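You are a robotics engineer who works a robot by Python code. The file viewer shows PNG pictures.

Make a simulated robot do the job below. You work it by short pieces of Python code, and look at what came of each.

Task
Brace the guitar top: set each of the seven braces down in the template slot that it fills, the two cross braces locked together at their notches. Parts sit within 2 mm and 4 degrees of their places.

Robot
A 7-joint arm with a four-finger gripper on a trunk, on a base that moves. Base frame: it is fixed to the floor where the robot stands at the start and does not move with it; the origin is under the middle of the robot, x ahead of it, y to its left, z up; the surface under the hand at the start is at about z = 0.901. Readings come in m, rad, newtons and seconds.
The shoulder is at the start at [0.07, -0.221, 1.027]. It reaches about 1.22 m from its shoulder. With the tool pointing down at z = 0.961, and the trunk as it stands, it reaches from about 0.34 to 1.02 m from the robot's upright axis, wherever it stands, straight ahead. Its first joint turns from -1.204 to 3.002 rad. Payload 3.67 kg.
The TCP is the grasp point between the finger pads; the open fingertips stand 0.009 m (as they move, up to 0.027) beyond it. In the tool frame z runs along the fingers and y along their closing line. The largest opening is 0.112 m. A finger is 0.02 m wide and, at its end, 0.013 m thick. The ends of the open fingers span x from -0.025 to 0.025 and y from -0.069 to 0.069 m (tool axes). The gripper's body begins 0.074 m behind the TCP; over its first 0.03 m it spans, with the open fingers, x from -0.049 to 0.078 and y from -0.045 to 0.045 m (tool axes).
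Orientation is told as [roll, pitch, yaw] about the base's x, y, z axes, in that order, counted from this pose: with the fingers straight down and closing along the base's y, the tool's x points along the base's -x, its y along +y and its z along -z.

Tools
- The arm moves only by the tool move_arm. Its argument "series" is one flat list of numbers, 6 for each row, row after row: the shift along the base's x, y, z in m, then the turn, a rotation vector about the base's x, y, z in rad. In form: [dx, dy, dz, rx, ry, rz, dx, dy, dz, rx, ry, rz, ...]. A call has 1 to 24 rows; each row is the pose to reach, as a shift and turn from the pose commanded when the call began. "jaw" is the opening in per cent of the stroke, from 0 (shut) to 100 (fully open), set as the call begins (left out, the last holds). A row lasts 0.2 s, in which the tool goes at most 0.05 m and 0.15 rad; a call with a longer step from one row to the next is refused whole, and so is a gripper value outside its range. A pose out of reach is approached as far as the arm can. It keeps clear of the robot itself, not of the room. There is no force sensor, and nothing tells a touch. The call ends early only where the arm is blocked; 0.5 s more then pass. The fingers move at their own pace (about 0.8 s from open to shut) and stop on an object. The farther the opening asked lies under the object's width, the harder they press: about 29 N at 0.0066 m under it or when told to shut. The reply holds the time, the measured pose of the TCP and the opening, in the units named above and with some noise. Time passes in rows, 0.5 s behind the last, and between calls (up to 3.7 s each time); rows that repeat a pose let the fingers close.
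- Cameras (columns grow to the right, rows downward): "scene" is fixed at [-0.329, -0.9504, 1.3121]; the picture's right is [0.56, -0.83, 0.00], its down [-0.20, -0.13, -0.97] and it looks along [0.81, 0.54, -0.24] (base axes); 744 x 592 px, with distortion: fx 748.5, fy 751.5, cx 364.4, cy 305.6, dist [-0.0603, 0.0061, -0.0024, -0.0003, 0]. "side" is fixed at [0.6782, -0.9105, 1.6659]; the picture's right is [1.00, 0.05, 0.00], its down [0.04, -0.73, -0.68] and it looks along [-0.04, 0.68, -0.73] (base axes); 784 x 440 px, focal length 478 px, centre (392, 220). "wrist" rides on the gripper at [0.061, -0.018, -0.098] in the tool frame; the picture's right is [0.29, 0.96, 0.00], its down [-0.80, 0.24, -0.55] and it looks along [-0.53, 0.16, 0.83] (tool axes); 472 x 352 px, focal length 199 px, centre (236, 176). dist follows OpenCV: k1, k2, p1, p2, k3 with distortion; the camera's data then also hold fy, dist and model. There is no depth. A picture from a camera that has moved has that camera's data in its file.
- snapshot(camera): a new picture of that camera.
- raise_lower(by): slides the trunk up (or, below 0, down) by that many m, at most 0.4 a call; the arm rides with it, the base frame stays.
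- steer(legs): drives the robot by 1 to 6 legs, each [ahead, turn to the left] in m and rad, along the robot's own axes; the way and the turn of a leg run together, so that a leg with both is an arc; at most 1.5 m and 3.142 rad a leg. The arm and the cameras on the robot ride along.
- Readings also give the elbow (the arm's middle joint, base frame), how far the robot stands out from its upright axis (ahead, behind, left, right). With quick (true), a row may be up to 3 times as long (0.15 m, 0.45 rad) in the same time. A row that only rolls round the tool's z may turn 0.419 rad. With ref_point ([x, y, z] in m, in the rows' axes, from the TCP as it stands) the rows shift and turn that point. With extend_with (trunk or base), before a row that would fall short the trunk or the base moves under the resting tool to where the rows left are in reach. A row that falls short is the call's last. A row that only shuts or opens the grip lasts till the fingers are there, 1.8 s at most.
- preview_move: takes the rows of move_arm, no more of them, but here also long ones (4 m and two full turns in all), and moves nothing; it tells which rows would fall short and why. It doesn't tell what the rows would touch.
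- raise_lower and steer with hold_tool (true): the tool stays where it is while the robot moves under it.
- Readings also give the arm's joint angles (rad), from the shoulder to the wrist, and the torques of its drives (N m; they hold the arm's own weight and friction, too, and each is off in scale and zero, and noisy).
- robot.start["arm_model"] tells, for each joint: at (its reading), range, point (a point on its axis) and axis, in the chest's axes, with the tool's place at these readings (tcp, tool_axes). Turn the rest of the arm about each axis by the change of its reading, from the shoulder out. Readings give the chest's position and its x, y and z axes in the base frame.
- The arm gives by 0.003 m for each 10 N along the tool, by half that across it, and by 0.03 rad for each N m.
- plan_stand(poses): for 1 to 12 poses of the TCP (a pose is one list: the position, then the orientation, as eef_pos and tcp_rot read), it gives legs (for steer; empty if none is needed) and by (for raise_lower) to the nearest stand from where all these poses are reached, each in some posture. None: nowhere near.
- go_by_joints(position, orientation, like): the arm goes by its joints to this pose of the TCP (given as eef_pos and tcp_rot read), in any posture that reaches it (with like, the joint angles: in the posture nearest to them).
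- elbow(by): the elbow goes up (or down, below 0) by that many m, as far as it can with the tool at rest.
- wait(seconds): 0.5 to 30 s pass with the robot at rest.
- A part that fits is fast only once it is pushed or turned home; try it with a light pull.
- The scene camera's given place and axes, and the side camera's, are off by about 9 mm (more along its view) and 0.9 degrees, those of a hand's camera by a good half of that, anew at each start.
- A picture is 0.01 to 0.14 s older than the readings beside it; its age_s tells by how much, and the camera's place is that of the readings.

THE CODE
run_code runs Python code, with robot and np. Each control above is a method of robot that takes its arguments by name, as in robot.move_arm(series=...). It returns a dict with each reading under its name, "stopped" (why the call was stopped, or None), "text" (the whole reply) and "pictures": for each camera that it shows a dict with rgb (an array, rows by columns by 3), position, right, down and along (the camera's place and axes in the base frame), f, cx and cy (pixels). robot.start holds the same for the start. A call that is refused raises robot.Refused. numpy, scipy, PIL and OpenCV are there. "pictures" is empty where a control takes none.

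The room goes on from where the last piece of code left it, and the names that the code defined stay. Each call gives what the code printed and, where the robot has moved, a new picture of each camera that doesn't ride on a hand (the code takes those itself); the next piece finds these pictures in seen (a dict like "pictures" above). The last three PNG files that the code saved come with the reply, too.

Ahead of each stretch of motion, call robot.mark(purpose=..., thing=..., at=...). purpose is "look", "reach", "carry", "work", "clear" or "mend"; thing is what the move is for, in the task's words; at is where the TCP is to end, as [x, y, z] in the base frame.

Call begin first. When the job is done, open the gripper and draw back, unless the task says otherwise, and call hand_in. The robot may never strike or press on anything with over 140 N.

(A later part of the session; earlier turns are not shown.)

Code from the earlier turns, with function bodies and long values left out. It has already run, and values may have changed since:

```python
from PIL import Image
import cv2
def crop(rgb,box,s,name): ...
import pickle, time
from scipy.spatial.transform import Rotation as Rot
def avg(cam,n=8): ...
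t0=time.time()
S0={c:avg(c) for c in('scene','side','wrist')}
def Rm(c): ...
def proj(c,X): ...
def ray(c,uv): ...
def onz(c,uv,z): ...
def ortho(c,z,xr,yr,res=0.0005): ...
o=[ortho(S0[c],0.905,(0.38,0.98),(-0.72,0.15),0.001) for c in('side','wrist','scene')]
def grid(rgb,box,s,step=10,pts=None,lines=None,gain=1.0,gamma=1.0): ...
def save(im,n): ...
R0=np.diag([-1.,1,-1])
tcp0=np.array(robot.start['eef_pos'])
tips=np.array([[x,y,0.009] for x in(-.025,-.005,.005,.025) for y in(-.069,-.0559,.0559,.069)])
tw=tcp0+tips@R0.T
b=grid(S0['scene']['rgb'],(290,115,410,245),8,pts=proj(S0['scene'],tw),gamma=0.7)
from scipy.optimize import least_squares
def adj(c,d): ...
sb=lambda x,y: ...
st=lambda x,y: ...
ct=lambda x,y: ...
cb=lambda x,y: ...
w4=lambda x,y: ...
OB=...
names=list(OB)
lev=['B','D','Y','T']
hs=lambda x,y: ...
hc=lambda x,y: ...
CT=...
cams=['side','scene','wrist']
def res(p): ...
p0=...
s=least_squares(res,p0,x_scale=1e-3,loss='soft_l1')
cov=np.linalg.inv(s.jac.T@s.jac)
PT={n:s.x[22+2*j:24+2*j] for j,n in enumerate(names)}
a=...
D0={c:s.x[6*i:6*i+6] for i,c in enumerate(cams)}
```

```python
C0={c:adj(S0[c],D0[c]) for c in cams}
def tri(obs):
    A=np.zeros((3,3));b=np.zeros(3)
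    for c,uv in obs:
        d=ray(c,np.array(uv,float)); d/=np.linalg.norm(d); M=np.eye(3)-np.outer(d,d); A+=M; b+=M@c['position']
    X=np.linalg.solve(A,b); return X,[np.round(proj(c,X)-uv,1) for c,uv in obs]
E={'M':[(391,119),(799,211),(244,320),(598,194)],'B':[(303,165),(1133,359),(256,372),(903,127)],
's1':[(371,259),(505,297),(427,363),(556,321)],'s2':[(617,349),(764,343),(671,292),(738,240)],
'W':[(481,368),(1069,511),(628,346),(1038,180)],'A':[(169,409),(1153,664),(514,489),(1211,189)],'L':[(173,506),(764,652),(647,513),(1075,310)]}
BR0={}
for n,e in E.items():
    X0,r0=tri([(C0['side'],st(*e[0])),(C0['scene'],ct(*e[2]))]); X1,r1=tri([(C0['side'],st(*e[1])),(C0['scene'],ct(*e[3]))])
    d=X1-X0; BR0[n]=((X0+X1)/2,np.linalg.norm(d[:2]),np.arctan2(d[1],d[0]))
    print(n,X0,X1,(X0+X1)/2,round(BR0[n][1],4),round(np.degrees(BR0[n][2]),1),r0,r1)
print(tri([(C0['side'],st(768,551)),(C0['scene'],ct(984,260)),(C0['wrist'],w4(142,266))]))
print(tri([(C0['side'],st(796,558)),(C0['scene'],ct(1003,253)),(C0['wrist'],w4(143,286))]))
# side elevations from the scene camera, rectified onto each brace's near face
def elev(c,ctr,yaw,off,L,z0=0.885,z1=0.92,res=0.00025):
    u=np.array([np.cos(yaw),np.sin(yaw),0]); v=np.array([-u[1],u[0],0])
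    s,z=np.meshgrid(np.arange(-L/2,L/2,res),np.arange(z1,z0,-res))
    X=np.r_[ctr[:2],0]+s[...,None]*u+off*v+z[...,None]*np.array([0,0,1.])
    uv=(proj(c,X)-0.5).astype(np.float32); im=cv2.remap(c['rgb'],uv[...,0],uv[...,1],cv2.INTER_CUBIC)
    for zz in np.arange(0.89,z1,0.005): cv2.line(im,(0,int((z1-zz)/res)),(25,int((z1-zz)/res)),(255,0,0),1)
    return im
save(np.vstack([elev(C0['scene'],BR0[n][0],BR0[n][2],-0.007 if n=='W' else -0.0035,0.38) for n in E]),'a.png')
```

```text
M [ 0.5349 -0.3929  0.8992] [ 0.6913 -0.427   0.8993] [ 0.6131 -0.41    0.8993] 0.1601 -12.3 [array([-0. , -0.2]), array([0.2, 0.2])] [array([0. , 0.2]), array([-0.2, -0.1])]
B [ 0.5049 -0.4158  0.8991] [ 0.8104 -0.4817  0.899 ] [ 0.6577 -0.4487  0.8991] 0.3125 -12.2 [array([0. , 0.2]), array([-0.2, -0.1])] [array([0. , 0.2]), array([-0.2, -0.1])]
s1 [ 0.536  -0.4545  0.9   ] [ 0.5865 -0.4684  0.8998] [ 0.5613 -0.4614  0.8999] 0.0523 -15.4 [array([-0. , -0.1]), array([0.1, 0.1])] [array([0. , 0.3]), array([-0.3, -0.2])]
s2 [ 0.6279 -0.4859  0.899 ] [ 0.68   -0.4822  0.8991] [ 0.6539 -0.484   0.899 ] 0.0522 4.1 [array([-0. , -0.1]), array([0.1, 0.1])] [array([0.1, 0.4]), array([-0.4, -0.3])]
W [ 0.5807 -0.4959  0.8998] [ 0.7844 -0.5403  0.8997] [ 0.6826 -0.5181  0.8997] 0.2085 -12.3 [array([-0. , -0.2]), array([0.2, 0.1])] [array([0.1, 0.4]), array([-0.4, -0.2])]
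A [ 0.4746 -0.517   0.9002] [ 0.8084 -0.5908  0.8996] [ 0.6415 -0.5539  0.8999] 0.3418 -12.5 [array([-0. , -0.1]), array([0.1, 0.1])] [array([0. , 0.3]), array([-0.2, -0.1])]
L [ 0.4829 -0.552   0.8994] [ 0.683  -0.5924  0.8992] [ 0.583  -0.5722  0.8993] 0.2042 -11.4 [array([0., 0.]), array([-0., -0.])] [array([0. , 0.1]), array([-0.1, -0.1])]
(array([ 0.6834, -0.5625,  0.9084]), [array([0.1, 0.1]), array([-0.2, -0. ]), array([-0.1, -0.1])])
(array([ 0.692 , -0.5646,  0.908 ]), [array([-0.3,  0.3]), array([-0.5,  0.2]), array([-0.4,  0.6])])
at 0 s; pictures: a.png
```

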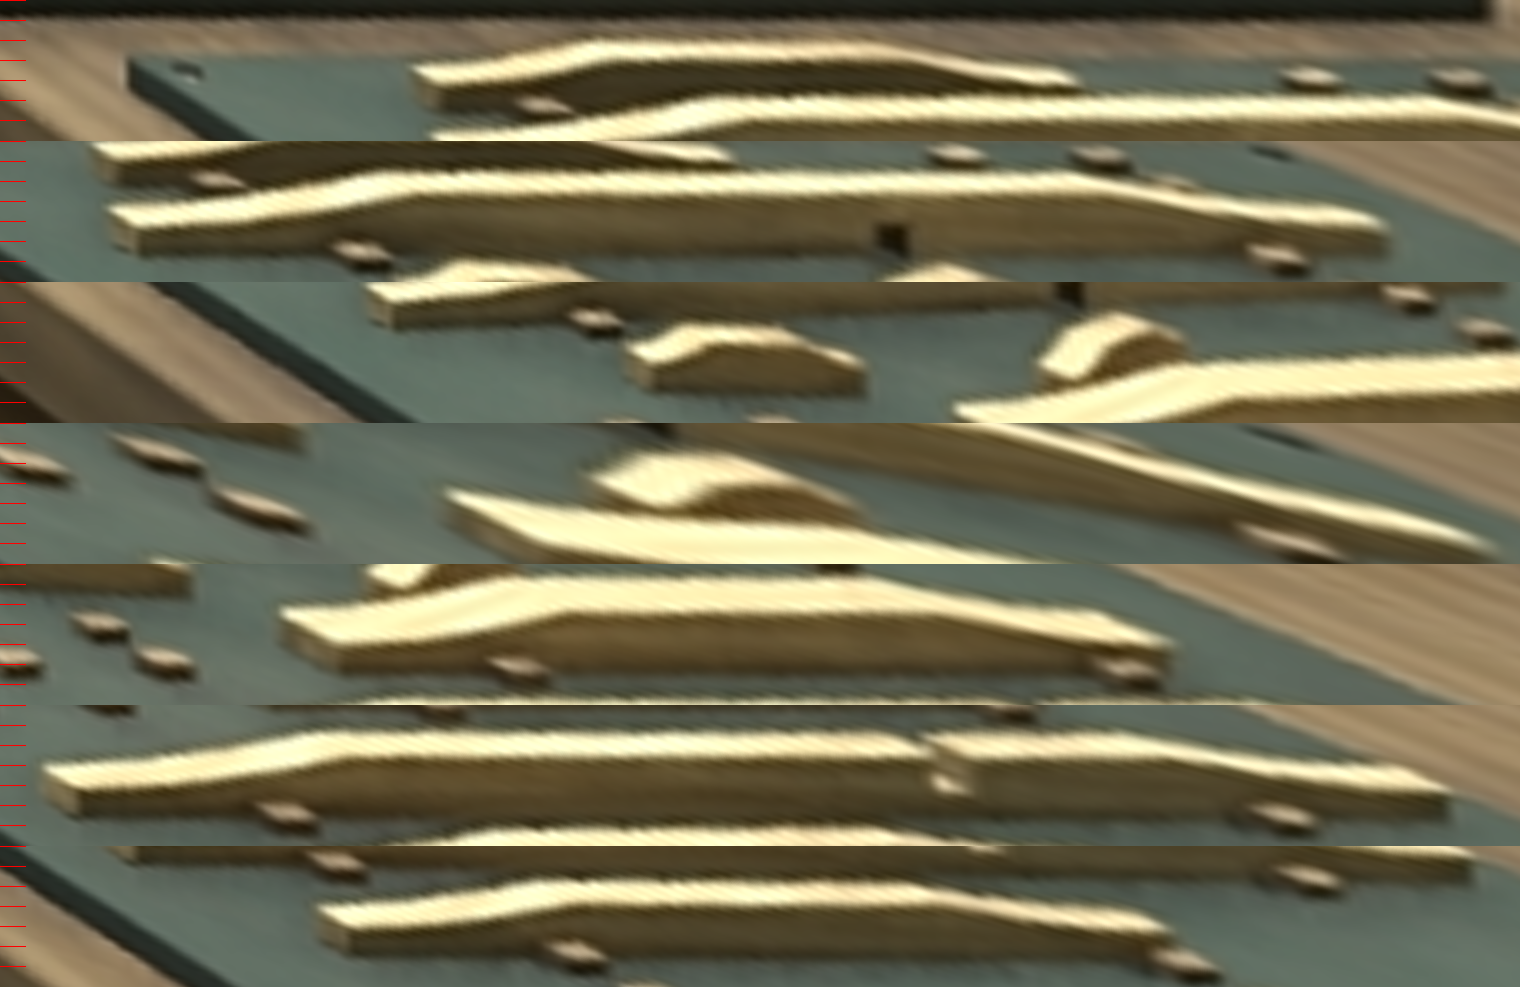

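```python
from scipy.interpolate import PchipInterpolator, CubicSpline
CMD={'p':tcp0.copy(),'R':Rot.identity(),'jaw':100}
LOG=[]
def rz(y): return Rot.from_rotvec([0,0,y])
def rows_for(poses):
    out=[]
    for p,R in poses: out+=list(np.asarray(p)-CMD['p'])+list((R*CMD['R'].inv()).as_rotvec())
    return [float(v) for v in out]
def yaw_of(R): return R.as_euler('xyz')[2]
def path(wps,v=0.04,w=0.12,nmin=2,tilt=None,ease=True):
    """wps: list of (x,y,z,yaw); smooth path from the commanded pose"""
    e=CMD['R'].as_euler('xyz')
    W=np.array([np.r_[CMD['p'],e[2],e[0],e[1]]]+[np.r_[q,(tilt if tilt is not None else e[:2])] if len(q)==4 else q for q in wps],float)
    seg=np.maximum(np.linalg.norm(np.diff(W[:,:3],axis=0),axis=1)/v,np.abs(np.diff(W[:,3]))/w)+1e-6
    t=np.r_[0,np.cumsum(seg)]; f=PchipInterpolator(t,W) if len(W)>2 else (lambda s:W[0]+np.outer(np.atleast_1d(s)/t[-1],W[1]-W[0]))
    tt=np.linspace(0,t[-1],800); Q=f(tt)
    ds=np.maximum(np.linalg.norm(np.diff(Q[:,:3],axis=0),axis=1)/v,np.abs(np.diff(Q[:,3]))/w)+1e-9; sc=np.r_[0,np.cumsum(ds)]
    n=max(nmin,int(np.ceil(sc[-1]))+(2 if ease and sc[-1]>2 else 0))
    wt=np.ones(n)
    if ease and n>=4: wt[0]=0.4; wt[1]=0.8; wt[-2]=0.7; wt[-1]=0.3
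    s=np.cumsum(wt)/wt.sum()*sc[-1]
    Q=f(np.interp(s,sc,tt))
    return [(q[:3],Rot.from_euler('xyz',[q[4],q[5],q[3]])) for q in Q]
def go(poses,jaw=None,show=True):
    r=None
    while poses:
        ch,poses=poses[:24],poses[24:]
        kw={} if jaw is None else {'jaw':float(jaw)}
        r=robot.move_arm(series=rows_for(ch),**kw); jaw=None
        CMD['p'],CMD['R']=np.array(ch[-1][0]),ch[-1][1]
        LOG.append((CMD['p'].copy(),CMD['R'].as_euler('xyz'),{k:v for k,v in r.items() if k!='pictures'}))
        if r['stopped']: print('STOPPED',r['text']); break
    if show: print('t',r['time_s'],'cmd',CMD['p'],CMD['R'].as_euler('xyz'),'read',r['eef_pos'],r['tcp_rot'],'open',r['opening'],'\n  q',r['joint angles'],'tq',r['joint torques'])
    return r
d=np.radians
tests={'W':[(0.683,-0.518,0.96,d(-12.3)),(0.683,-0.518,0.927,d(-12.3))],
'B':[(0.658,-0.449,0.96,d(-12.3)),(0.70,-0.3,0.99,d(-80)),(0.764,-0.116,0.937,d(-147.5))],
'G':[(0.654,-0.484,0.96,d(4)),(0.868,-0.10,0.937,d(-53))],
'L':[(0.583,-0.572,0.927,d(-11)),(0.788,0.0,0.937,d(12))],
'M':[(0.613,-0.41,0.927,d(-11)),(0.744,0.057,0.937,d(12))],
'F':[(0.561,-0.461,0.927,d(-15)),(0.63,-0.05,0.937,d(28))]}
for k,v in tests.items():
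    print(k,robot.preview_move(series=rows_for([(q[:3],rz(q[3])) for q in v]))['text'])
print(robot.snapshot(camera='wrist').keys())
```

```text
W every row is in reach
B every row is in reach
G every row is in reach
L every row is in reach
M every row is in reach
F every row is in reach
dict_keys(['stopped', 'text', 'taken', 'pictures'])
at 0 s; pictures: scene, side
```

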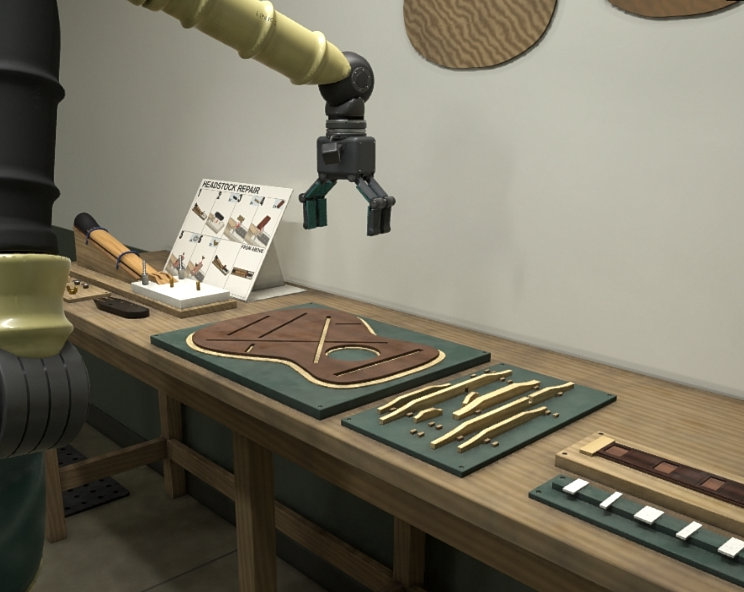

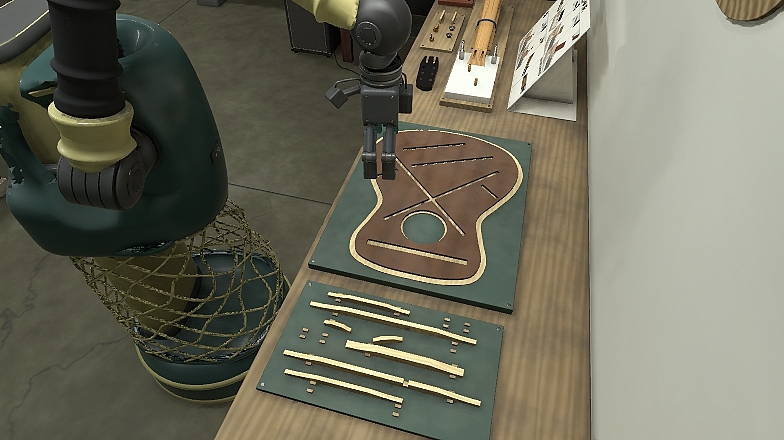

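```python
VIEWS=[dict(name='start',cam='wrist',pic=S0['wrist'],cmd=(tcp0.copy(),np.zeros(3)),read=(tcp0.copy(),np.zeros(3)),open=0.1118)]
def look(name,n=6,others=True):
    w=avg('wrist',n); r=LOG[-1][2]
    V=dict(name=name,cam='wrist',pic=w,cmd=(CMD['p'].copy(),CMD['R'].as_euler('xyz')),read=(np.array(r['eef_pos']),np.array(r['tcp_rot'])),open=r['opening'],q=r['joint angles'])
    if others: V['side']=avg('side',2); V['scene']=avg('scene',2)
    VIEWS.append(V); return V
robot.mark(purpose='reach',thing='wide transverse brace',at=[0.683,-0.518,0.927])
r=go(path([(0.672,-0.465,1.04,d(-10))]),jaw=20)
print(r['text'])
V=look('W_way')
print({k:v for k,v in V['pic'].items() if k not in('rgb','f32')})
save(grid(V['pic']['rgb'],(0,0,472,352),4,step=20,gamma=0.8),'a.png')
```

```text
t 2.6 cmd [ 0.672 -0.465  1.04 ] [ 0.      0.     -0.1745] read [0.6716, -0.4663, 1.0418] [-0.001, -0.007, -0.177] open 0.0219 
  q [2.73, 0.01, -0.482, 1.773, 0.213, -1.002, -0.391] tq [33.11, -6.6, -3.26, -13.68, -0.42, 0.22, 0.28]
time_s: 2.6
eef_pos: [0.6716, -0.4663, 1.0418]
tcp_rot: [-0.001, -0.007, -0.177]
opening: 0.0219
joint angles: [2.73, 0.01, -0.482, 1.773, 0.213, -1.002, -0.391]
joint torques: [33.11, -6.6, -3.26, -13.68, -0.42, 0.22, 0.28]
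elbow: [0.3065, -0.2452, 1.4916]
joints allow a turn about the tool's z of: [1.396, -3.491]
trunk travel left (down, up): [-0.475, 0.365]
robot x, y, heading: [-0.0008, -0.0015, 0.003]
stands out: [0.738, 0.28, 0.3, 0.53]
chest position: [0.0001, -0.0005, 1.0258]
chest axes: [[1.0, -0.0001, -0.0001], [0.0001, 1.0, 0.0004], [0.0001, -0.0004, 1.0]]
{'position': array([ 0.6072, -0.4733,  1.1416]), 'right': array([-0.1142,  0.9935, -0.0025]), 'down': array([0.8247, 0.0962, 0.5574]), 'along': array([ 0.554 ,  0.0616, -0.8303]), 'f': 199.2, 'cx': 236.0, 'cy': 176.0, 'age_s': 0.049, 'spread': array([0., 0., 0.]), 'sd': 3.6384661197662354}
at 3 s; pictures: scene, side, a.png
```

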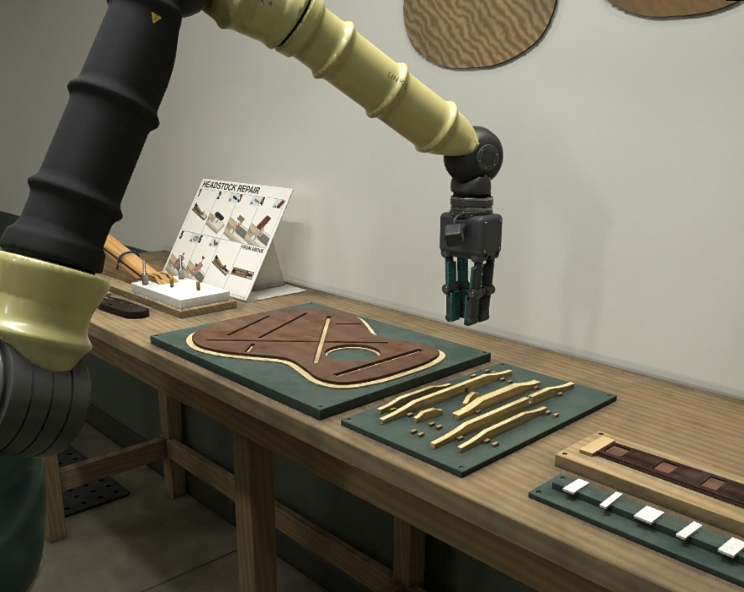

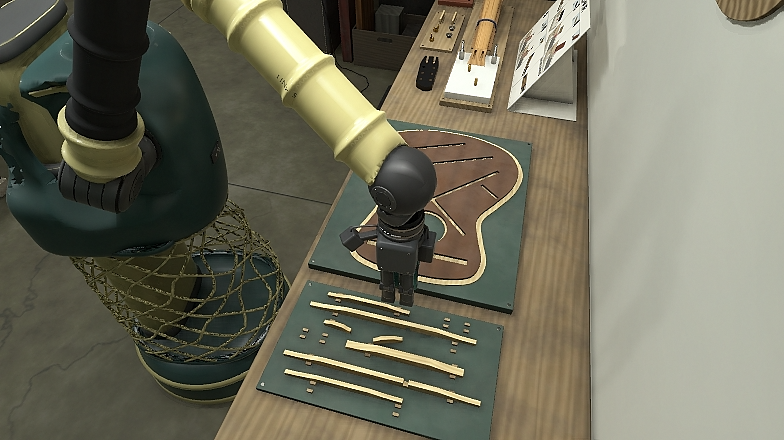

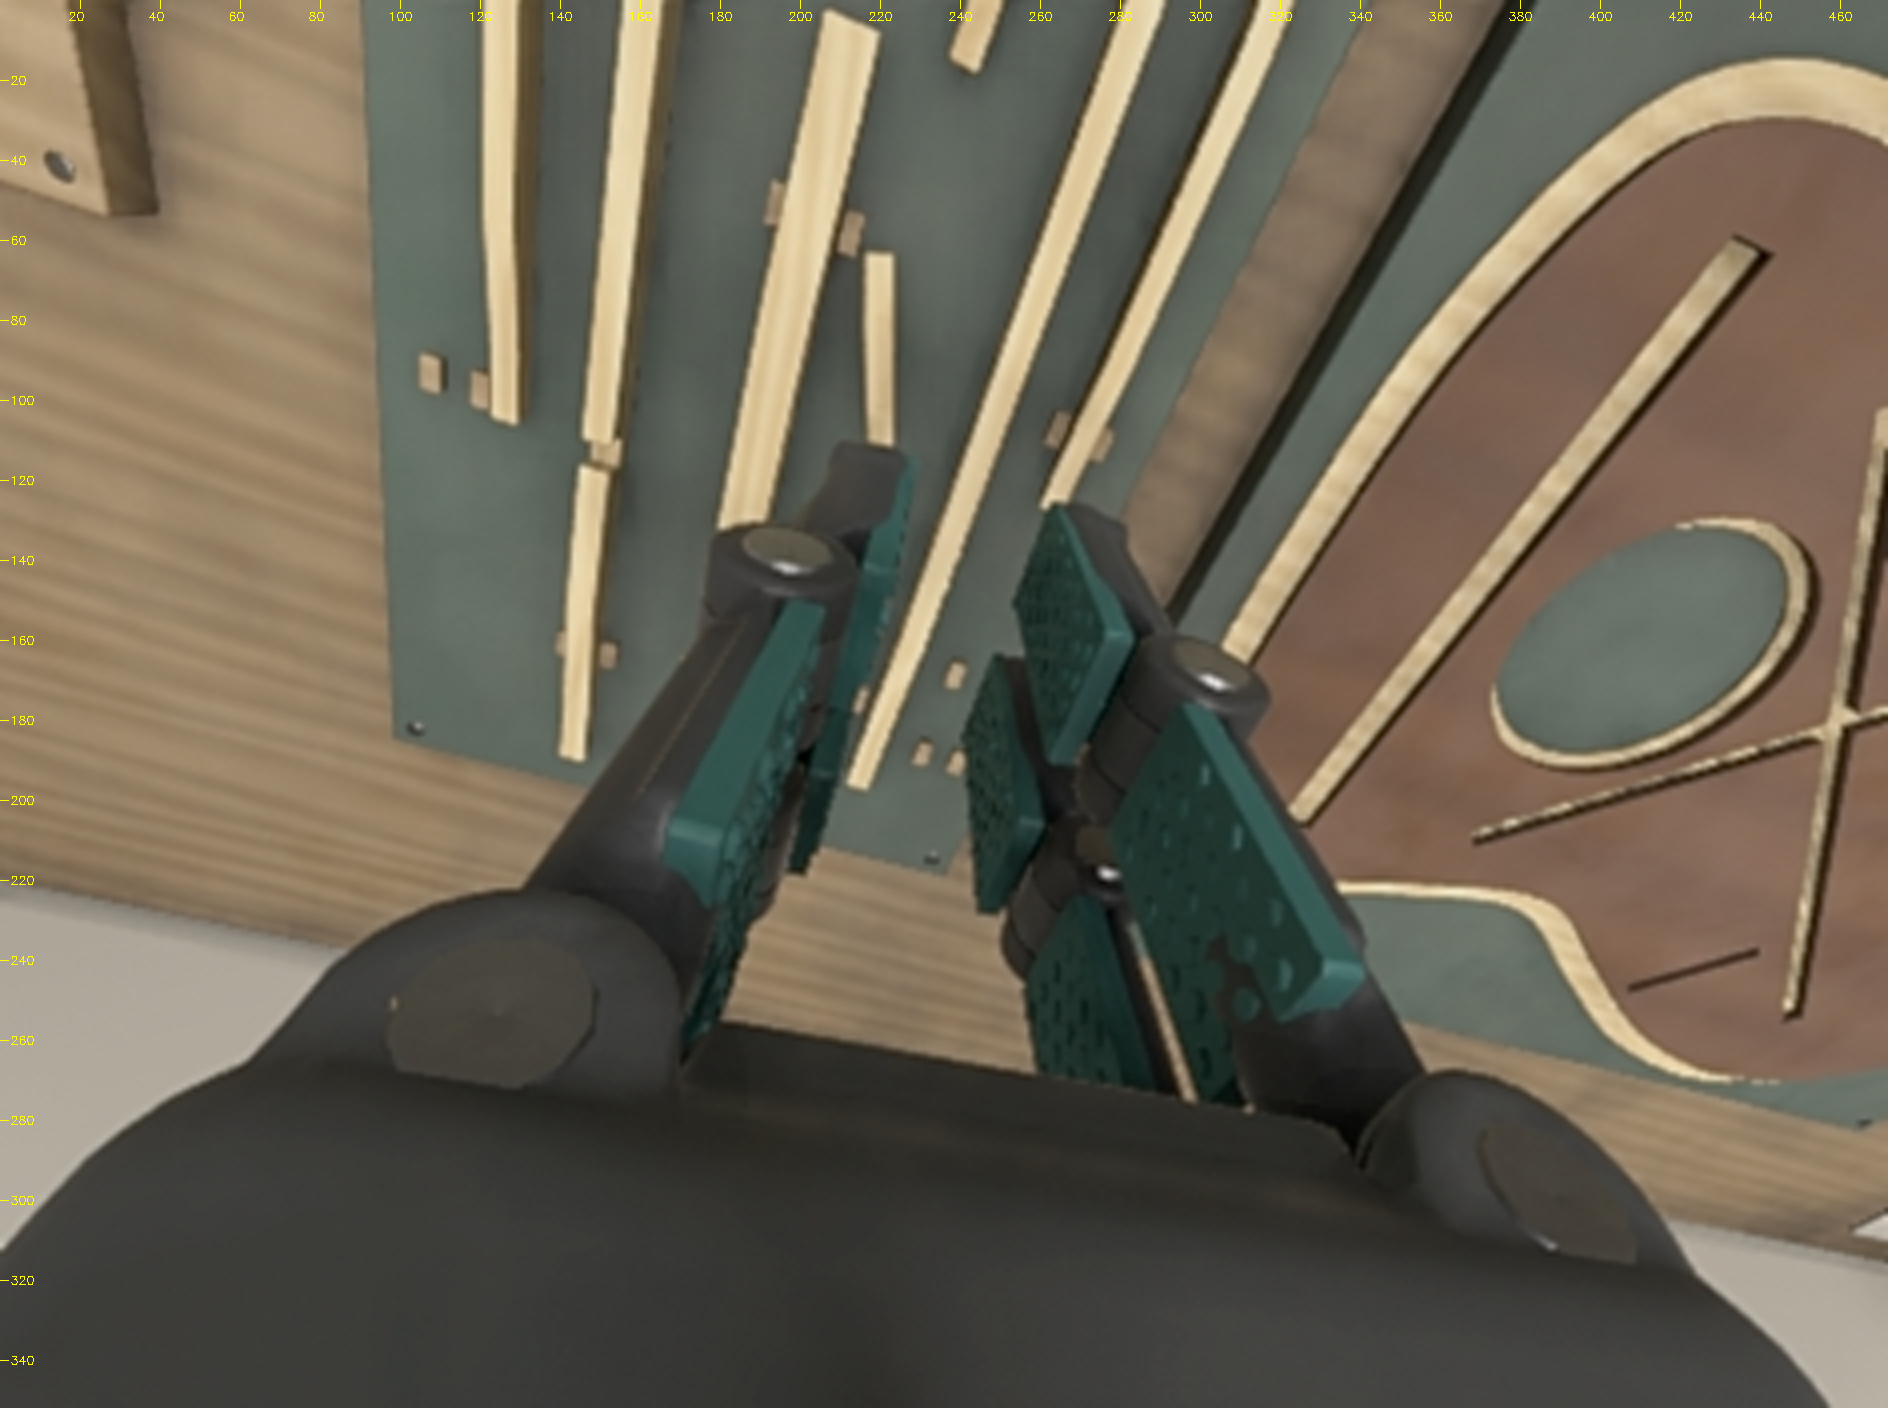

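```python
w0=S0['wrist']; w1=VIEWS[1]['pic']
Rn=(Rm(w0)@R0)  # rows: cam axes in tool frame
print(Rn, R0.T@(w0['position']-tcp0))
Rt1=Rm(w1).T@Rn
print(Rot.from_matrix(Rt1@R0.T).as_euler('xyz'))
Rr=Rot.from_euler('xyz',VIEWS[1]['read'][1]).as_matrix()@R0
print(Rr.T@(w1['position']-VIEWS[1]['read'][0]), Rt1.T@(w1['position']-VIEWS[1]['read'][0]))
f=w1['f32']
print(np.round(f[60,185:230].T).astype(int))
print(np.round(f[120,372:405].T).astype(int))
print(np.round(S0['wrist']['f32'][120,205:235].T).astype(int))
V=VIEWS[1]
tp=np.array([[x,y,0.027] for x in(-.025,-.005,.005,.025) for y in(-.011,.011)])
tw=V['read'][0]+tp@Rr.T
a=grid(V['side']['rgb'],(350,230,450,320),8,pts=proj(C0['side'],tw),gamma=0.7)
b=grid(V['scene']['rgb'],(420,245,520,335),8,pts=proj(C0['scene'],tw),gamma=0.7)
save(np.hstack([a,b]),'a.png')
save(grid(w1['rgb'],(170,80,330,240),8,pts=proj(w1,tw),gamma=0.7),'b.png')
```

```text
[[ 0.2881  0.9576  0.0007]
 [-0.7959  0.2399 -0.5558]
 [-0.5324  0.1596  0.8313]] [ 0.0624 -0.0179 -0.0981]
[-0.0012 -0.0023 -0.1778]
[ 0.0615 -0.0183 -0.1002] [ 0.0619 -0.0184 -0.0999]
[[ 69  69  68  67  66  64  62  60 117 210 219 219 223 226 224 219 215 219 225 227 229 220 142  68  76 136 141 143 144 117  69  62  66  67  67  68
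   71  73  75  76  76  78  78  78  79]
 [ 76  76  75  73  72  70  65  58 104 188 192 193 200 203 200 194 189 194 202 205 208 199 123  51  58 115 118 119 122 101  62  62  69  70  71  73
   75  78  80  82  82  84  84  85  85]
 [ 67  68  67  66  64  63  56  41  74 143 142 143 152 155 151 142 137 142 153 158 162 157  90  26  36  90  89  89  94  79  48  54  62  63  64  66
   67  70  72  73  73  74  75  76  75]]
[[ 97  97  97  97  96  96  97  98  98  99  98  94 110 168 206 210 204 197 194 193 190 155  86  34  36  66 101 109 108 108 108 108 108]
 [ 74  75  74  75  74  74  75  74  75  75  74  71  87 144 182 186 180 172 169 168 166 136  70  20  21  47  78  84  81  80  80  80  80]
 [ 60  61  60  61  61  61  60  60  61  61  59  53  63 112 144 143 135 127 124 124 126 102  46   4   8  34  63  68  64  63  63  64  63]]
[[108 108 107 106 102 121 176 190 188 189 188 188 191 200 193 131 100 103 104 104 104 103 103 102 102 101 101 100  99  97]
 [ 80  80  79  78  76  96 152 165 164 165 163 164 168 178 171 107  74  77  77  77  76  76  76  76  76  76  76  76  75  73]
 [ 62  62  61  60  54  69 119 126 122 122 122 123 128 139 137  80  52  58  60  60  61  61  61  61  62  61  62  61  60  56]]
at 3 s; pictures: a.png, b.png
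```

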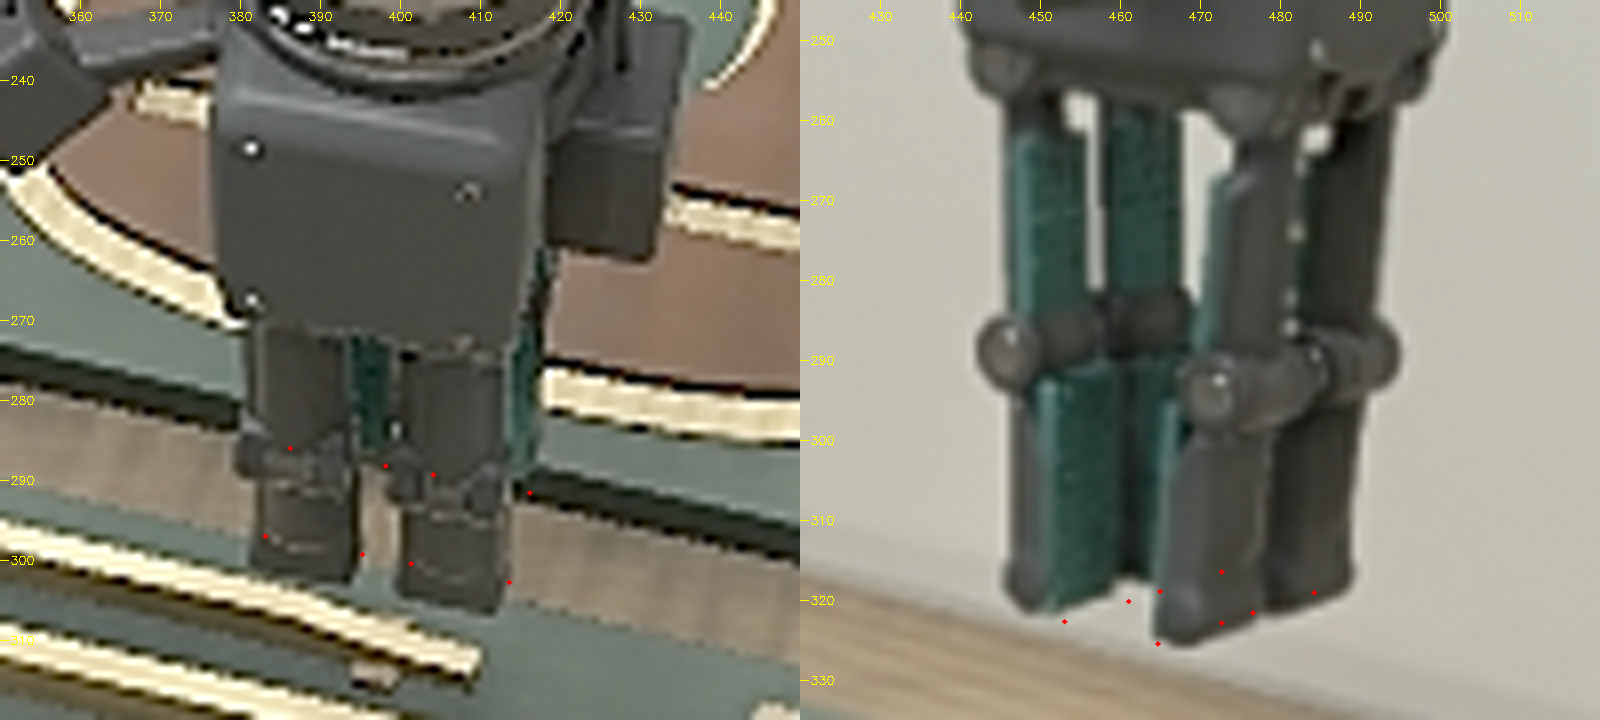

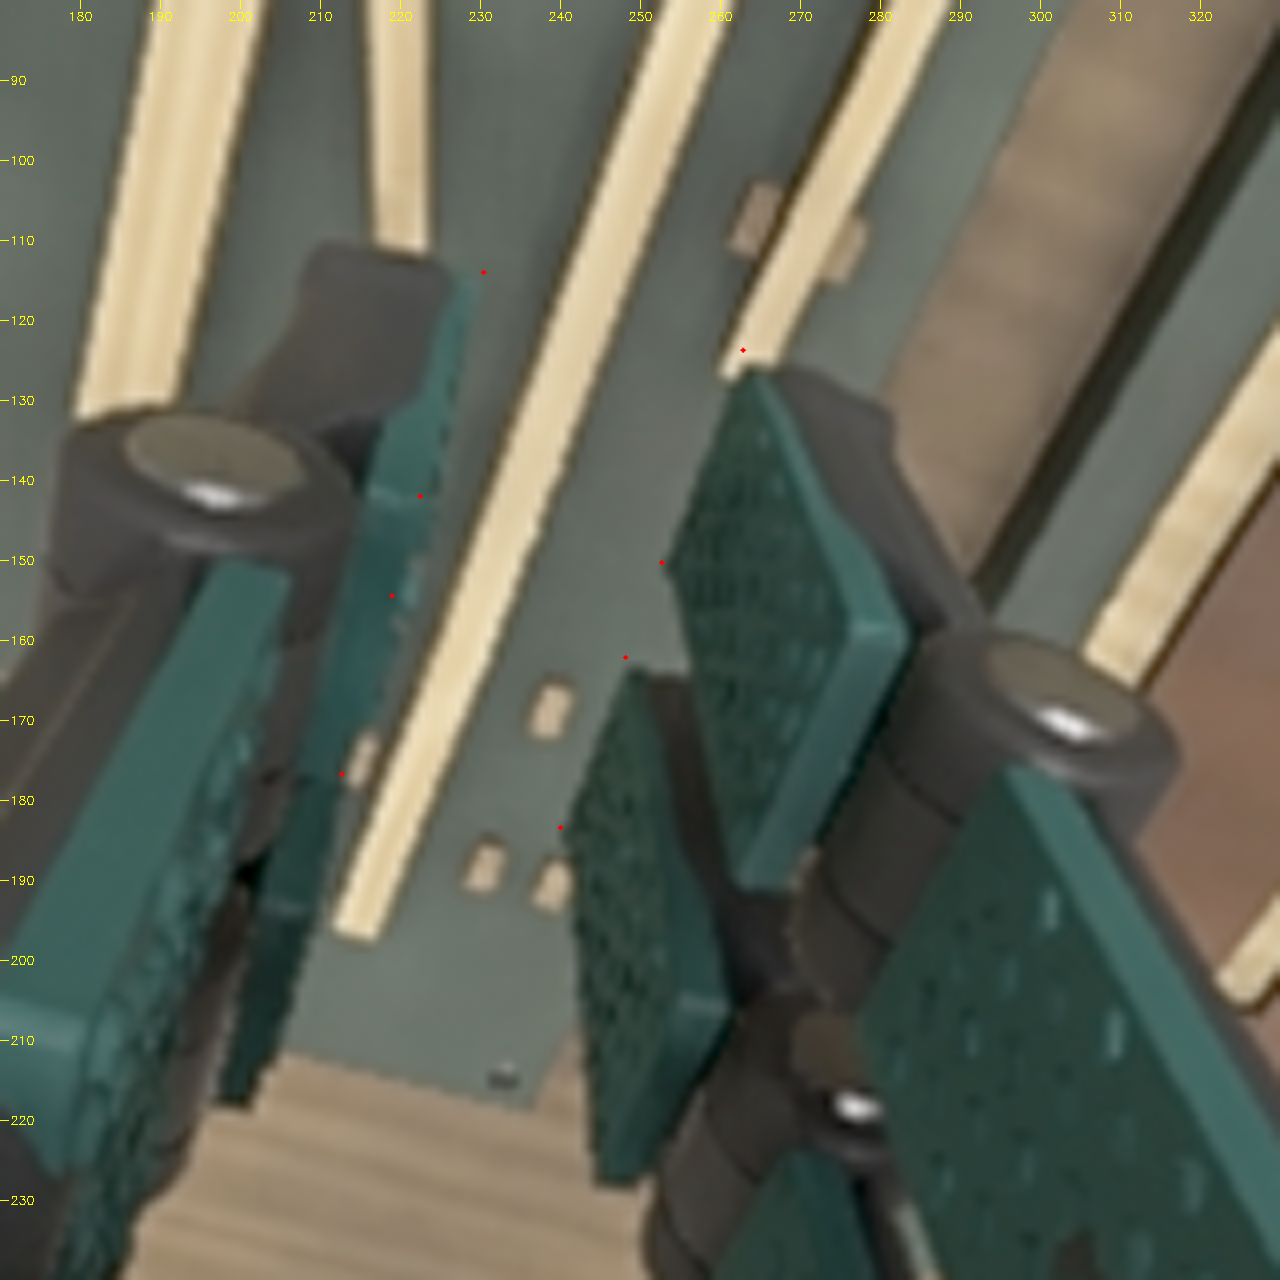

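```python
src=r'''
import numpy as np, cv2
from scipy.ndimage import map_coordinates, gaussian_filter1d
from scipy.spatial.transform import Rotation as Rot
from scipy.interpolate import CubicSpline
import scipy.sparse as sp
MT=np.array([0.061,-0.018,-0.098])
def toolpose(pic):
    R=Rm(pic).T@Rn
    return pic['position']-R@MT,R
def camof(V,P):
    pic=V['pic']
    if V['cam']!='wrist': return adj(pic,P['cam_'+V['cam']])
    p,R=tool_of(V,P); he=P['he']
    c=dict(pic); c['position']=p+R@(MT+he[:3]); M=Rn@Rot.from_rotvec(he[3:]).as_matrix().T@R.T
    c['right'],c['down'],c['along']=M; return c
def tool_of(V,P):
    p,R=toolpose(V['pic']); dv=P.get('v_'+V['name'],np.zeros(6))
    return p+dv[:3],Rot.from_rotvec(dv[3:]).as_matrix()@R
def R2(y): return np.array([[np.cos(y),-np.sin(y),0],[np.sin(y),np.cos(y),0],[0,0,1.]])
# ---- template: points, tangent, normal into the void
def slot_pts(k,P):
    x,y,yaw,L,w=P['slot_'+k]; L0=SL0[k]; n=max(4,int(L0/0.004))
    f=np.linspace(-0.5+0.003/L0,0.5-0.003/L0,n); e=np.array([-.2,0,.2]) if k=='W' else np.array([-.08,.08]); m=len(e)
    X=np.r_[np.c_[f*L,np.full(n,w/2)],np.c_[f*L,np.full(n,-w/2)],np.c_[np.full(m,L/2),e*w],np.c_[np.full(m,-L/2),e*w]]
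    N=np.r_[np.tile([0,-1.],(n,1)),np.tile([0,1.],(n,1)),np.tile([-1.,0],(m,1)),np.tile([1.,0],(m,1))]
    R=R2(yaw)[:2,:2]; gap=np.r_[np.full(2*n,w),np.full(2*m,L)]
    return X@R.T+[x,y],N@R.T,gap,np.r_[np.zeros(2*n),np.ones(2*m)]
def circ_pts(P):
    x,y,r=P['circ']; a=np.linspace(0,2*np.pi,70,endpoint=False); u=np.c_[np.cos(a),np.sin(a)]
    return u*r+[x,y],-u,np.full(70,0.0038),np.zeros(70)
def outl_pts(P):
    return OUT['X']+OUT['N']*(OUT['B']@P['outl'])[:,None],OUT['N'],np.full(len(OUT['X']),0.011),np.zeros(len(OUT['X']))
def tmpl(o,P):
    return circ_pts(P) if o=='circ' else outl_pts(P) if o=='outl' else slot_pts(o[5:],P)
def rect_pts(o,P):
    x,y,yaw,L,w=P[o]; f=np.linspace(-.47,.47,40); n=40
    X=np.r_[np.c_[f*L,np.full(n,w/2)],np.c_[f*L,np.full(n,-w/2)],np.c_[np.full(n,L/2),f*w],np.c_[np.full(n,-L/2),f*w]]
    N=np.r_[np.tile([0,1.],(n,1)),np.tile([0,-1.],(n,1)),np.tile([1.,0],(n,1)),np.tile([-1.,0],(n,1))]
    R=R2(yaw)[:2,:2]; return X@R.T+[x,y],N@R.T
# ---- braces
def prof(k,P,s):
    L,w,H,he,rp=P['sh_'+k][:5]; a=P['scal'][0]
    return np.interp(L/2-np.abs(s),[0,rp/2,rp],[he,he+a*(H-he),H])
def brace_local(k,P):
    sh=P['sh_'+k]; L,w=sh[:2]; L0=BL0[k]; n=max(12,int(L0/0.004))
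    f=np.linspace(-0.5+0.003/L0,0.5-0.003/L0,n); s=f*L; h=prof(k,P,s); e=np.array([-.2,0,.2]) if k=='W' else np.array([-.08,.08]); m=len(e)
    dh=(prof(k,P,s+1e-4)-prof(k,P,s-1e-4))/2e-4; o=np.ones(n); om=np.ones(m)
    X=[np.c_[s,o*w/2,h],np.c_[s,-o*w/2,h],np.c_[om*L/2,e*w,om*sh[3]],np.c_[-om*L/2,e*w,om*sh[3]],np.c_[s,o*w/2,0*o],np.c_[s,-o*w/2,0*o]]
    T=[np.c_[o,0*o,dh]]*2+[np.tile([0,1.,0],(m,1))]*2+[np.c_[o,0*o,0*o]]*2
    N=[np.tile([0,1.,0],(n,1)),np.tile([0,-1.,0],(n,1)),np.tile([1.,0,0],(m,1)),np.tile([-1.,0,0],(m,1)),np.tile([0,1.,0],(n,1)),np.tile([0,-1.,0],(n,1))]
    nk=(np.abs(f*L0-NOTCH.get(k,9))<0.008)
    kind=[np.where(nk&(k=='A'),-1,0)]*2+[np.ones(m)]*2+[np.where(nk&(k=='B'),-1,2)]*2
    if k=='A':
        c,g=P['notchA']
        X+=[np.c_[om*(c-g/2),e*w,om*sh[2]],np.c_[om*(c+g/2),e*w,om*sh[2]]]; T+=[np.tile([0,1.,0],(m,1))]*2
        N+=[np.tile([1.,0,0],(m,1)),np.tile([-1.,0,0],(m,1))]; kind+=[np.ones(m)]*2
    return np.vstack(X),np.vstack(T),np.vstack(N),np.concatenate(kind)
def brace_pose(st,V,P):
    q=P[st]
    if st.startswith('held'):
        p,R=tool_of(V,P); return p+R@q[:3], R@np.diag([-1.,1,-1])@Rot.from_euler('xyz',q[3:]).as_matrix()
    z=P['z'][3] if st.startswith('tray') else P['z'][1]
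    if len(q)==6: return np.r_[q[:2],z+q[3]],Rot.from_euler('xyz',[q[4],q[5],q[2]]).as_matrix()
    return np.r_[q[:2],z],R2(q[2])
def bname(st): return st.split('_')[1]
def pts3(ob,V,P):
    o=ob['o']
    if ob['t']=='tm':
        X=tmpl(o,P)[0][ob['i']]; return np.c_[X,np.where(ob['lv'],P['z'][1],P['z'][0])]
    if ob['t']=='re':
        X=rect_pts(o,P)[0][ob['i']]; return np.c_[X,np.full(len(X),P['z'][2 if o=='board' else 3])]
    p,R=brace_pose(o,V,P); return brace_local(bname(o),P)[0][ob['i']]@R.T+p
def hullmask(m,c,X,val=1):
    q=(X-c['position'])@Rm(c).T
    if (q[:,2]<0.008).any():
        if (q[:,2]>0.008).sum()<3: return
        X=X[q[:,2]>0.008]
    uv=np.clip(proj(c,X)-0.5,-3000,3000); cv2.fillConvexPoly(m,cv2.convexHull(np.round(uv*8).astype(np.int32)),val,8,3)
def bmask(c,st,V,P,shape):
    m=np.zeros(shape,np.uint8); k=bname(st); L,w,H,he,rp=P['sh_'+k][:5]; p,R=brace_pose(st,V,P)
    ss=np.array([-L/2,-L/2+rp/2,-L/2+rp,-L/8,0,L/8,L/2-rp,L/2-rp/2,L/2]); ss.sort(); hh=prof(k,P,ss)
    for i in range(len(ss)-1):
        hullmask(m,c,np.array([[ss[j],t,z] for j in(i,i+1) for t in(-w/2,w/2) for z in(0,hh[j])])@R.T+p)
    return m
def gmask(c,V,P,shape):
    m=np.zeros(shape,np.uint8)
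    if V['cam']=='wrist':
        cv2.fillPoly(m,[np.array([[0,325],[60,265],[85,233],[120,220],[160,230],[175,253],[330,275],[345,266],[385,266],[425,295],[472,350],[472,352],[0,352]],np.int32)],1)
    p,R=V['tool'] if 'tool' in V else tool_of(V,P); g=V['open']/2
    zt=0.027-0.018*max(0,(g-0.011)/0.045)**2
    for sg in(-1,1):
        for x0,x1 in((-.025,-.005),(.005,.025)):
            hullmask(m,c,np.array([[x,sg*y,z] for x in(x0,x1) for y in(g,g+.0135) for z in(zt,zt-.045)])@R.T+p)
            hullmask(m,c,np.array([[x,sg*y,z] for x in(x0-.002,x1+.002) for y in(g+.002,g+.021) for z in(zt-.034,zt-.054)])@R.T+p)
            hullmask(m,c,np.array([[x,sg*y,z] for x in(x0,x1) for y,z in((g,zt-.044),(g+.019,zt-.05),(.010,-.072),(.033,-.072))])@R.T+p)
    if V['cam']!='wrist':
        hullmask(m,c,np.array([[x,y,z] for x in(-.06,.10) for y in(-.05,.05) for z in(-.07,-.28)])@R.T+p)
        if 'mask' in V: m|=V['mask']
    return m
def dil(m,r): return cv2.dilate(m,cv2.getStructuringElement(cv2.MORPH_ELLIPSE,(2*r+1,2*r+1)))
def imgs(V):
    if 'Y' not in V:
        f=V['pic']['f32']; V['Y']=f@[.299,.587,.114]; V['RB']=f[...,0]-f[...,2]; V['RG']=f[...,0]-f[...,1]
    return V
def find(img,uv,t,n,pol,rad,thr,half=1.2):
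    s=np.arange(-rad-2,rad+2.01,0.25); a=np.linspace(-1,1,3)
    half=np.broadcast_to(half,(len(uv),))
    Q=uv[:,None,None]+s[None,:,None,None]*n[:,None,None]+(a[None,None,:]*half[:,None,None])[...,None]*t[:,None,None]-0.5
    pr=map_coordinates(img,[Q[...,1],Q[...,0]],order=3,mode='nearest').mean(2)
    g=gaussian_filter1d(pr,1.6,axis=1,order=1)*4*np.broadcast_to(pol,(len(uv),))[:,None]
    gg=g*np.exp(-0.5*(s/(rad*1.3))**2); gg[:,np.abs(s)>rad]=-1e9
    pk=(g>=np.roll(g,1,1))&(g>=np.roll(g,-1,1)); gg[~pk]=-1e9
    j=gg.argmax(1).clip(1,len(s)-2); i=np.arange(len(uv)); a_,b_,c_=g[i,j-1],g[i,j],g[i,j+1]
    dlt=0.5*(a_-c_)/np.minimum(a_-2*b_+c_,-1e-6)
    return s[j]+0.25*dlt.clip(-1,1),(gg[i,j]>-1e8)&(b_>thr),b_
def tn(c,X,T,N):
    uv=proj(c,X); t=proj(c,X+T*1e-4)-uv; t/=np.linalg.norm(t,axis=1)[:,None]+1e-12; n=np.c_[-t[:,1],t[:,0]]
    dn=((proj(c,X+N*1e-4)-uv)*n).sum(1); return uv,t,n*np.sign(dn)[:,None],np.abs(dn)/1e-4
def measure(V,P,rad=2.0):
    imgs(V); c=camof(V,P); Y=V['Y']; Hh,Ww=Y.shape; obs=[]
    gm=gmask(c,V,P,Y.shape); bm={st:bmask(c,st,V,P,Y.shape) for st in V['braces']}
    allb=np.zeros_like(gm)
    for m in bm.values(): allb|=m
    def free(m,uv,X):
        ok=(uv[:,0]>3)&(uv[:,0]<Ww-3)&(uv[:,1]>3)&(uv[:,1]<Hh-3)&((X-c['position'])@c['along']>0.02)
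        u=uv.clip(0,[Ww-1,Hh-1]).astype(int); return ok&(m[u[:,1],u[:,0]]==0)
    mk=dil(gm,3)|dil(allb,2); zT,zF=P['z'][:2]; wr=V['cam']=='wrist'
    def add(t,o,ok,uv,n,off,cls,wt,**kw):
        i=np.where(ok)[0]
        if len(i): obs.append(dict(t=t,o=o,i=i,uv=(uv+n*off[:,None])[i],n=n[i],cls=np.broadcast_to(cls,ok.shape)[i],wt=np.broadcast_to(wt,ok.shape)[i],**{k:v[i] for k,v in kw.items()}))
    for o in [k for k in P if k.startswith('slot_') or k in('circ','outl')]:
        X2,N2,gap,end=tmpl(o,P); N=np.c_[N2,0*gap]; T=np.c_[-N2[:,1],N2[:,0],0*gap]
        sl=((c['position'][:2]-X2)*N2).sum(1)/(c['position'][2]-zT)   # >0: wall faces the camera
        lv=sl>0; X=np.c_[X2,np.where(lv,zF,zT)]; uv,t,n,sc=tn(c,X,T,N)
        vis=(gap-(np.abs(sl) if o.startswith('slot') else np.maximum(-sl,0))*(zT-zF))*sc
        base=free(mk,uv,X)
        if o in('slot_XA','slot_XB'):
            q=P['slot_XB' if o=='slot_XA' else 'slot_XA']; base&=np.abs((X2-q[:2])@[-np.sin(q[2]),np.cos(q[2])])>0.011
        if o.startswith('slot'):
            q=P[o]; ws=np.abs((c['position'][:2]-X2)@[-np.sin(q[2]),np.cos(q[2])])/(c['position'][2]-zT)
            base&=(end==0)|(ws*(zT-zF)<0.35*q[4])
            if o[5:] in V.get('filled',[]): continue
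        ok=base&(vis>2.2)
        if ok.any():
            off,good,_=find(Y,uv,t,n,1,rad,18,np.where(end>0,0.4,1.2)); ww=np.abs(sl)*(zT-zF)*sc
            add('tm',o,ok&good,uv,n,off,np.where(lv&(ww>0.5),1,0),np.where(lv&(ww<1.2),0.6,1.0),lv=lv)
        X=np.c_[X2,np.full(len(X2),zT)]; uv,t,n,sc=tn(c,X,T,N); ww=np.minimum(np.abs(sl)*(zT-zF),gap if o.startswith('slot') else 1)*sc
        ok=base&lv&(ww>2.0)&free(mk,uv,X)
        if ok.any():
            off,good,_=find(Y,uv,t,n,-1,rad,10,np.where(end>0,0.4,1.2)); add('tm',o,ok&good,uv,n,off,2,0.7,lv=np.zeros(len(uv),bool))
    for o in('board','tray'):
        X2,N2=rect_pts(o,P); z=P['z'][2 if o=='board' else 3]; X=np.c_[X2,np.full(len(X2),z)]; N=np.c_[N2,0*X2[:,0]]; T=np.c_[-N2[:,1],N2[:,0],0*X2[:,0]]
        uv,t,n,sc=tn(c,X,T,N); sl=((c['position'][:2]-X2)*N2).sum(1)/(c['position'][2]-z); ww=sl*(0.016 if o=='board' else 0.008)*sc
        ok=free(mk,uv,X)&((ww>2.5)|(ww<0))
        if not wr and o=='board': ok&=~((sl<0)&(N2[:,1]>0.5))
        if ok.any():
            off,good,_=find(Y,uv,t,n,np.where(sl>0,-1,1),rad,8); add('re',o,ok&good,uv,n,off,np.where(sl>0,2,5),0.5)
    for st in V['braces']:
        Xl,Tl,Nl,kind=brace_local(bname(st),P); p,R=brace_pose(st,V,P); X=Xl@R.T+p; N=Nl@R.T
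        uv,t,n,sc=tn(c,X,Tl@R.T,N); oth=np.zeros_like(gm)
        for s2 in bm:
            if s2!=st: oth|=bm[s2]
        ok=free(dil(gm,3)|dil(oth,2),uv,X); face=((c['position']-X)*N).sum(1)/(c['position'][2]-X[:,2])
        ww=face*Xl[:,2]*sc; topw=P['sh_'+bname(st)][1]*sc
        o1=ok&((kind==0)&(topw>2.2)|(kind==1))
        if o1.any():
            off,good,_=find(Y,uv,t,n,-1,rad,16,np.where(kind==1,0.4,1.2)); add('br',st,o1&good,uv,n,off,np.where(ww>0.7,4,3),1.0)
        o2=ok&(kind==2)&(face*0.007*sc>1.8)&st.startswith('tray')
        if o2.any():
            off,good,_=find(V['RB'],uv,t,n,-1,rad,7); add('br',st,o2&good,uv,n,off,6,0.3)
    V['obs']=obs; return obs
def resid(V,ob,P,c=None):
    c=c or camof(V,P); sg={'wrist':0.15,'side':0.35,'scene':0.25}[V['cam']]
    return (((proj(c,pts3(ob,V,P))-ob['uv'])*ob['n']).sum(1)+P['bias_'+V['cam']][ob['cls']])*ob['wt']/sg
def deps(V,ob):
    s={'z','bias_'+V['cam'],ob['o']}|({'he','v_'+V['name']} if V['cam']=='wrist' else {'cam_'+V['cam']})
    if ob['t']=='br': s|={'sh_'+bname(ob['o']),'scal','notchA'}
    return s
def solve(views,P,PR,free,extra=None,iters=4,verbose=False):
    free=[k for k in free if k in P]; idx={}; n=0
    for k in free: idx[k]=n; n+=len(P[k])
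    for it in range(iters):
        A=np.zeros((n,n)); b=np.zeros(n); tot=[]
        for V in views:
            c0=camof(V,P); r0=[resid(V,ob,P,c0) for ob in V['obs']]
            if not r0: continue
            ofs=np.r_[0,np.cumsum([len(r) for r in r0])]; dp=[deps(V,ob) for ob in V['obs']]; cols=[];J=[]
            for k in free:
                js=[j for j in range(len(dp)) if k in dp[j]]
                if not js: continue
                for a in range(len(P[k])):
                    Q=dict(P); Q[k]=P[k].copy(); Q[k][a]+=1e-6; col=np.zeros(ofs[-1]); c=camof(V,Q) if k[:2] in('he','v_','ca') and not k.startswith('held') else c0
                    for j in js: col[ofs[j]:ofs[j+1]]=(resid(V,V['obs'][j],Q,c)-r0[j])/1e-6
                    J.append(col); cols.append(idx[k]+a)
            r=np.concatenate(r0); V['rms']=float(np.sqrt(np.median(r**2))*1.48); V['n']=len(r)
            if not cols: continue
            J=np.array(J).T; w=0.25/(1+(r/2.0)**2)
            A[np.ix_(cols,cols)]+=J.T@(J*w[:,None]); b[cols]+=J.T@(w*r); tot.append(r)
        for k in free:
            m,s=PR[k]; i=slice(idx[k],idx[k]+len(P[k])); s=np.broadcast_to(s,P[k].shape)
            A[i,i]+=np.diag(1/s**2); b[i]+=(P[k]-m)/s**2
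        if extra:
            r=extra(P); J=np.zeros((len(r),n))
            for k in free:
                if k=='outl': continue
                for a in range(len(P[k])):
                    Q=dict(P); Q[k]=P[k].copy(); Q[k][a]+=1e-6; J[:,idx[k]+a]=(extra(Q)-r)/1e-6
            A+=J.T@J; b+=J.T@r
        dx=-np.linalg.solve(A,b)
        for k in free: P[k]=P[k]+dx[idx[k]:idx[k]+len(P[k])]
    sd=np.sqrt(np.diag(np.linalg.inv(A)))
    return {k:sd[idx[k]:idx[k]+len(P[k])] for k in free}
def overlay(V,P,box=None,s=4,gamma=0.8,obs=True):
    c=camof(V,P); Hh,Ww=V['pic']['rgb'].shape[:2]; box=box or (0,0,Ww,Hh); im=grid(V['pic']['rgb'],box,s,step=20,gamma=gamma)
    for ob in V['obs']:
        r=resid(V,ob,P,c); uv=proj(c,pts3(ob,V,P))
        for p,e in zip(uv,r):
            cv2.circle(im,(int(((p[0]-box[0])*s-.5)*16),int(((p[1]-box[1])*s-.5)*16)),24,(0,90,255) if abs(e)<3 else (255,0,0),-1,cv2.LINE_AA,4)
    return im
'''
open('/workdir/fit.py','w').write(src); exec(src)
P={};PR={}
def par(k,v,s,m=None): P[k]=np.array(v,float); PR[k]=(np.array(v if m is None else m,float),np.array(s,float))
par('z',[.9070,.9012,.8982,.8912],[.01,.001,.01,.01],[.907,.901,.898,.891])
SL0={}
for a in('W','XB','XA','L','M','F','G'):
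    dd=PT[a+'1']-PT[a+'0']; SL0[a]=np.linalg.norm(dd)
    par('slot_'+a,[*((PT[a+'1']+PT[a+'0'])/2),np.arctan2(dd[1],dd[0]),SL0[a],{'W':.015,'XA':.009,'XB':.009}.get(a,.0075)],[.01,.01,.1,.003,.003])
cc=onz(C0['wrist'],np.array([w4(880,575),w4(1092,570),w4(985,477),w4(985,673)]),.905); print(cc)
par('circ',[*cc.mean(0)[:2],.049],.01)
bc=np.mean([PT[k] for k in('Bmm','Bpm','Bpp','Bmp')],0)
par('board',[*bc,d(-12.6),.4075,.517],[.01,.01,.1,.01,.01])
tc=(PT['Tpp']+PT['Tmm'])/2
par('tray',[*tc,d(-12.6),np.linalg.norm(PT['Tpp']-PT['Tmp'])+.014,np.linalg.norm(PT['Tmm']-PT['Tmp'])+.014],[.01,.01,.1,.01,.01])
BL0={k:BR0[k][1] for k in BR0}; NOTCH={'A':0.047,'B':0.036}
for k in BR0:
    big=k in'ABW'
    par('sh_'+k,[BL0[k]-.001,{'W':.014,'A':.008,'B':.008}.get(k,.0065),.016 if big else .013,.007,min(.27*BL0[k],.068)],[.003,.003,.003,.002,.003])
    par('tray_'+k,[*BR0[k][0][:2],BR0[k][2]],[.01,.01,.1])
par('scal',[.25],[.1]); par('notchA',[.047,.009],[.003,.002])
par('cam_side',D0['side'],[.006]*3+[.01]*3,np.zeros(6)); par('cam_scene',D0['scene'],[.006]*3+[.01]*3,np.zeros(6))
par('he',np.zeros(6),[.003]*3+[.005]*3)
for c in cams: par('bias_'+c,np.zeros(7),[.15]*6+[.4])
def addview(V,braces,filled=()):
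    V['braces']=list(braces); V['filled']=list(filled); par('v_'+V['name'],np.zeros(6),[.0005]*3+[.002]*3)
ON=['tray_'+k for k in BR0]
for V in VIEWS: addview(V,ON)
FIX=[dict(name=c+'0',cam=c,pic=S0[c],braces=list(ON),tool=toolpose(S0['wrist']),open=.1118) for c in('side','scene')]
for V in VIEWS+FIX: measure(V,P,3)
save(overlay(VIEWS[0],P),'a.png'); save(overlay(VIEWS[1],P),'b.png'); save(overlay(FIX[0],P,(250,110,550,440),4),'c.png')
```

```text
[[ 0.7282 -0.2667  0.905 ]
 [ 0.6977 -0.1727  0.905 ]
 [ 0.6703 -0.2341  0.905 ]
 [ 0.7652 -0.2029  0.905 ]]
at 3 s; pictures: a.png, b.png, c.png
```

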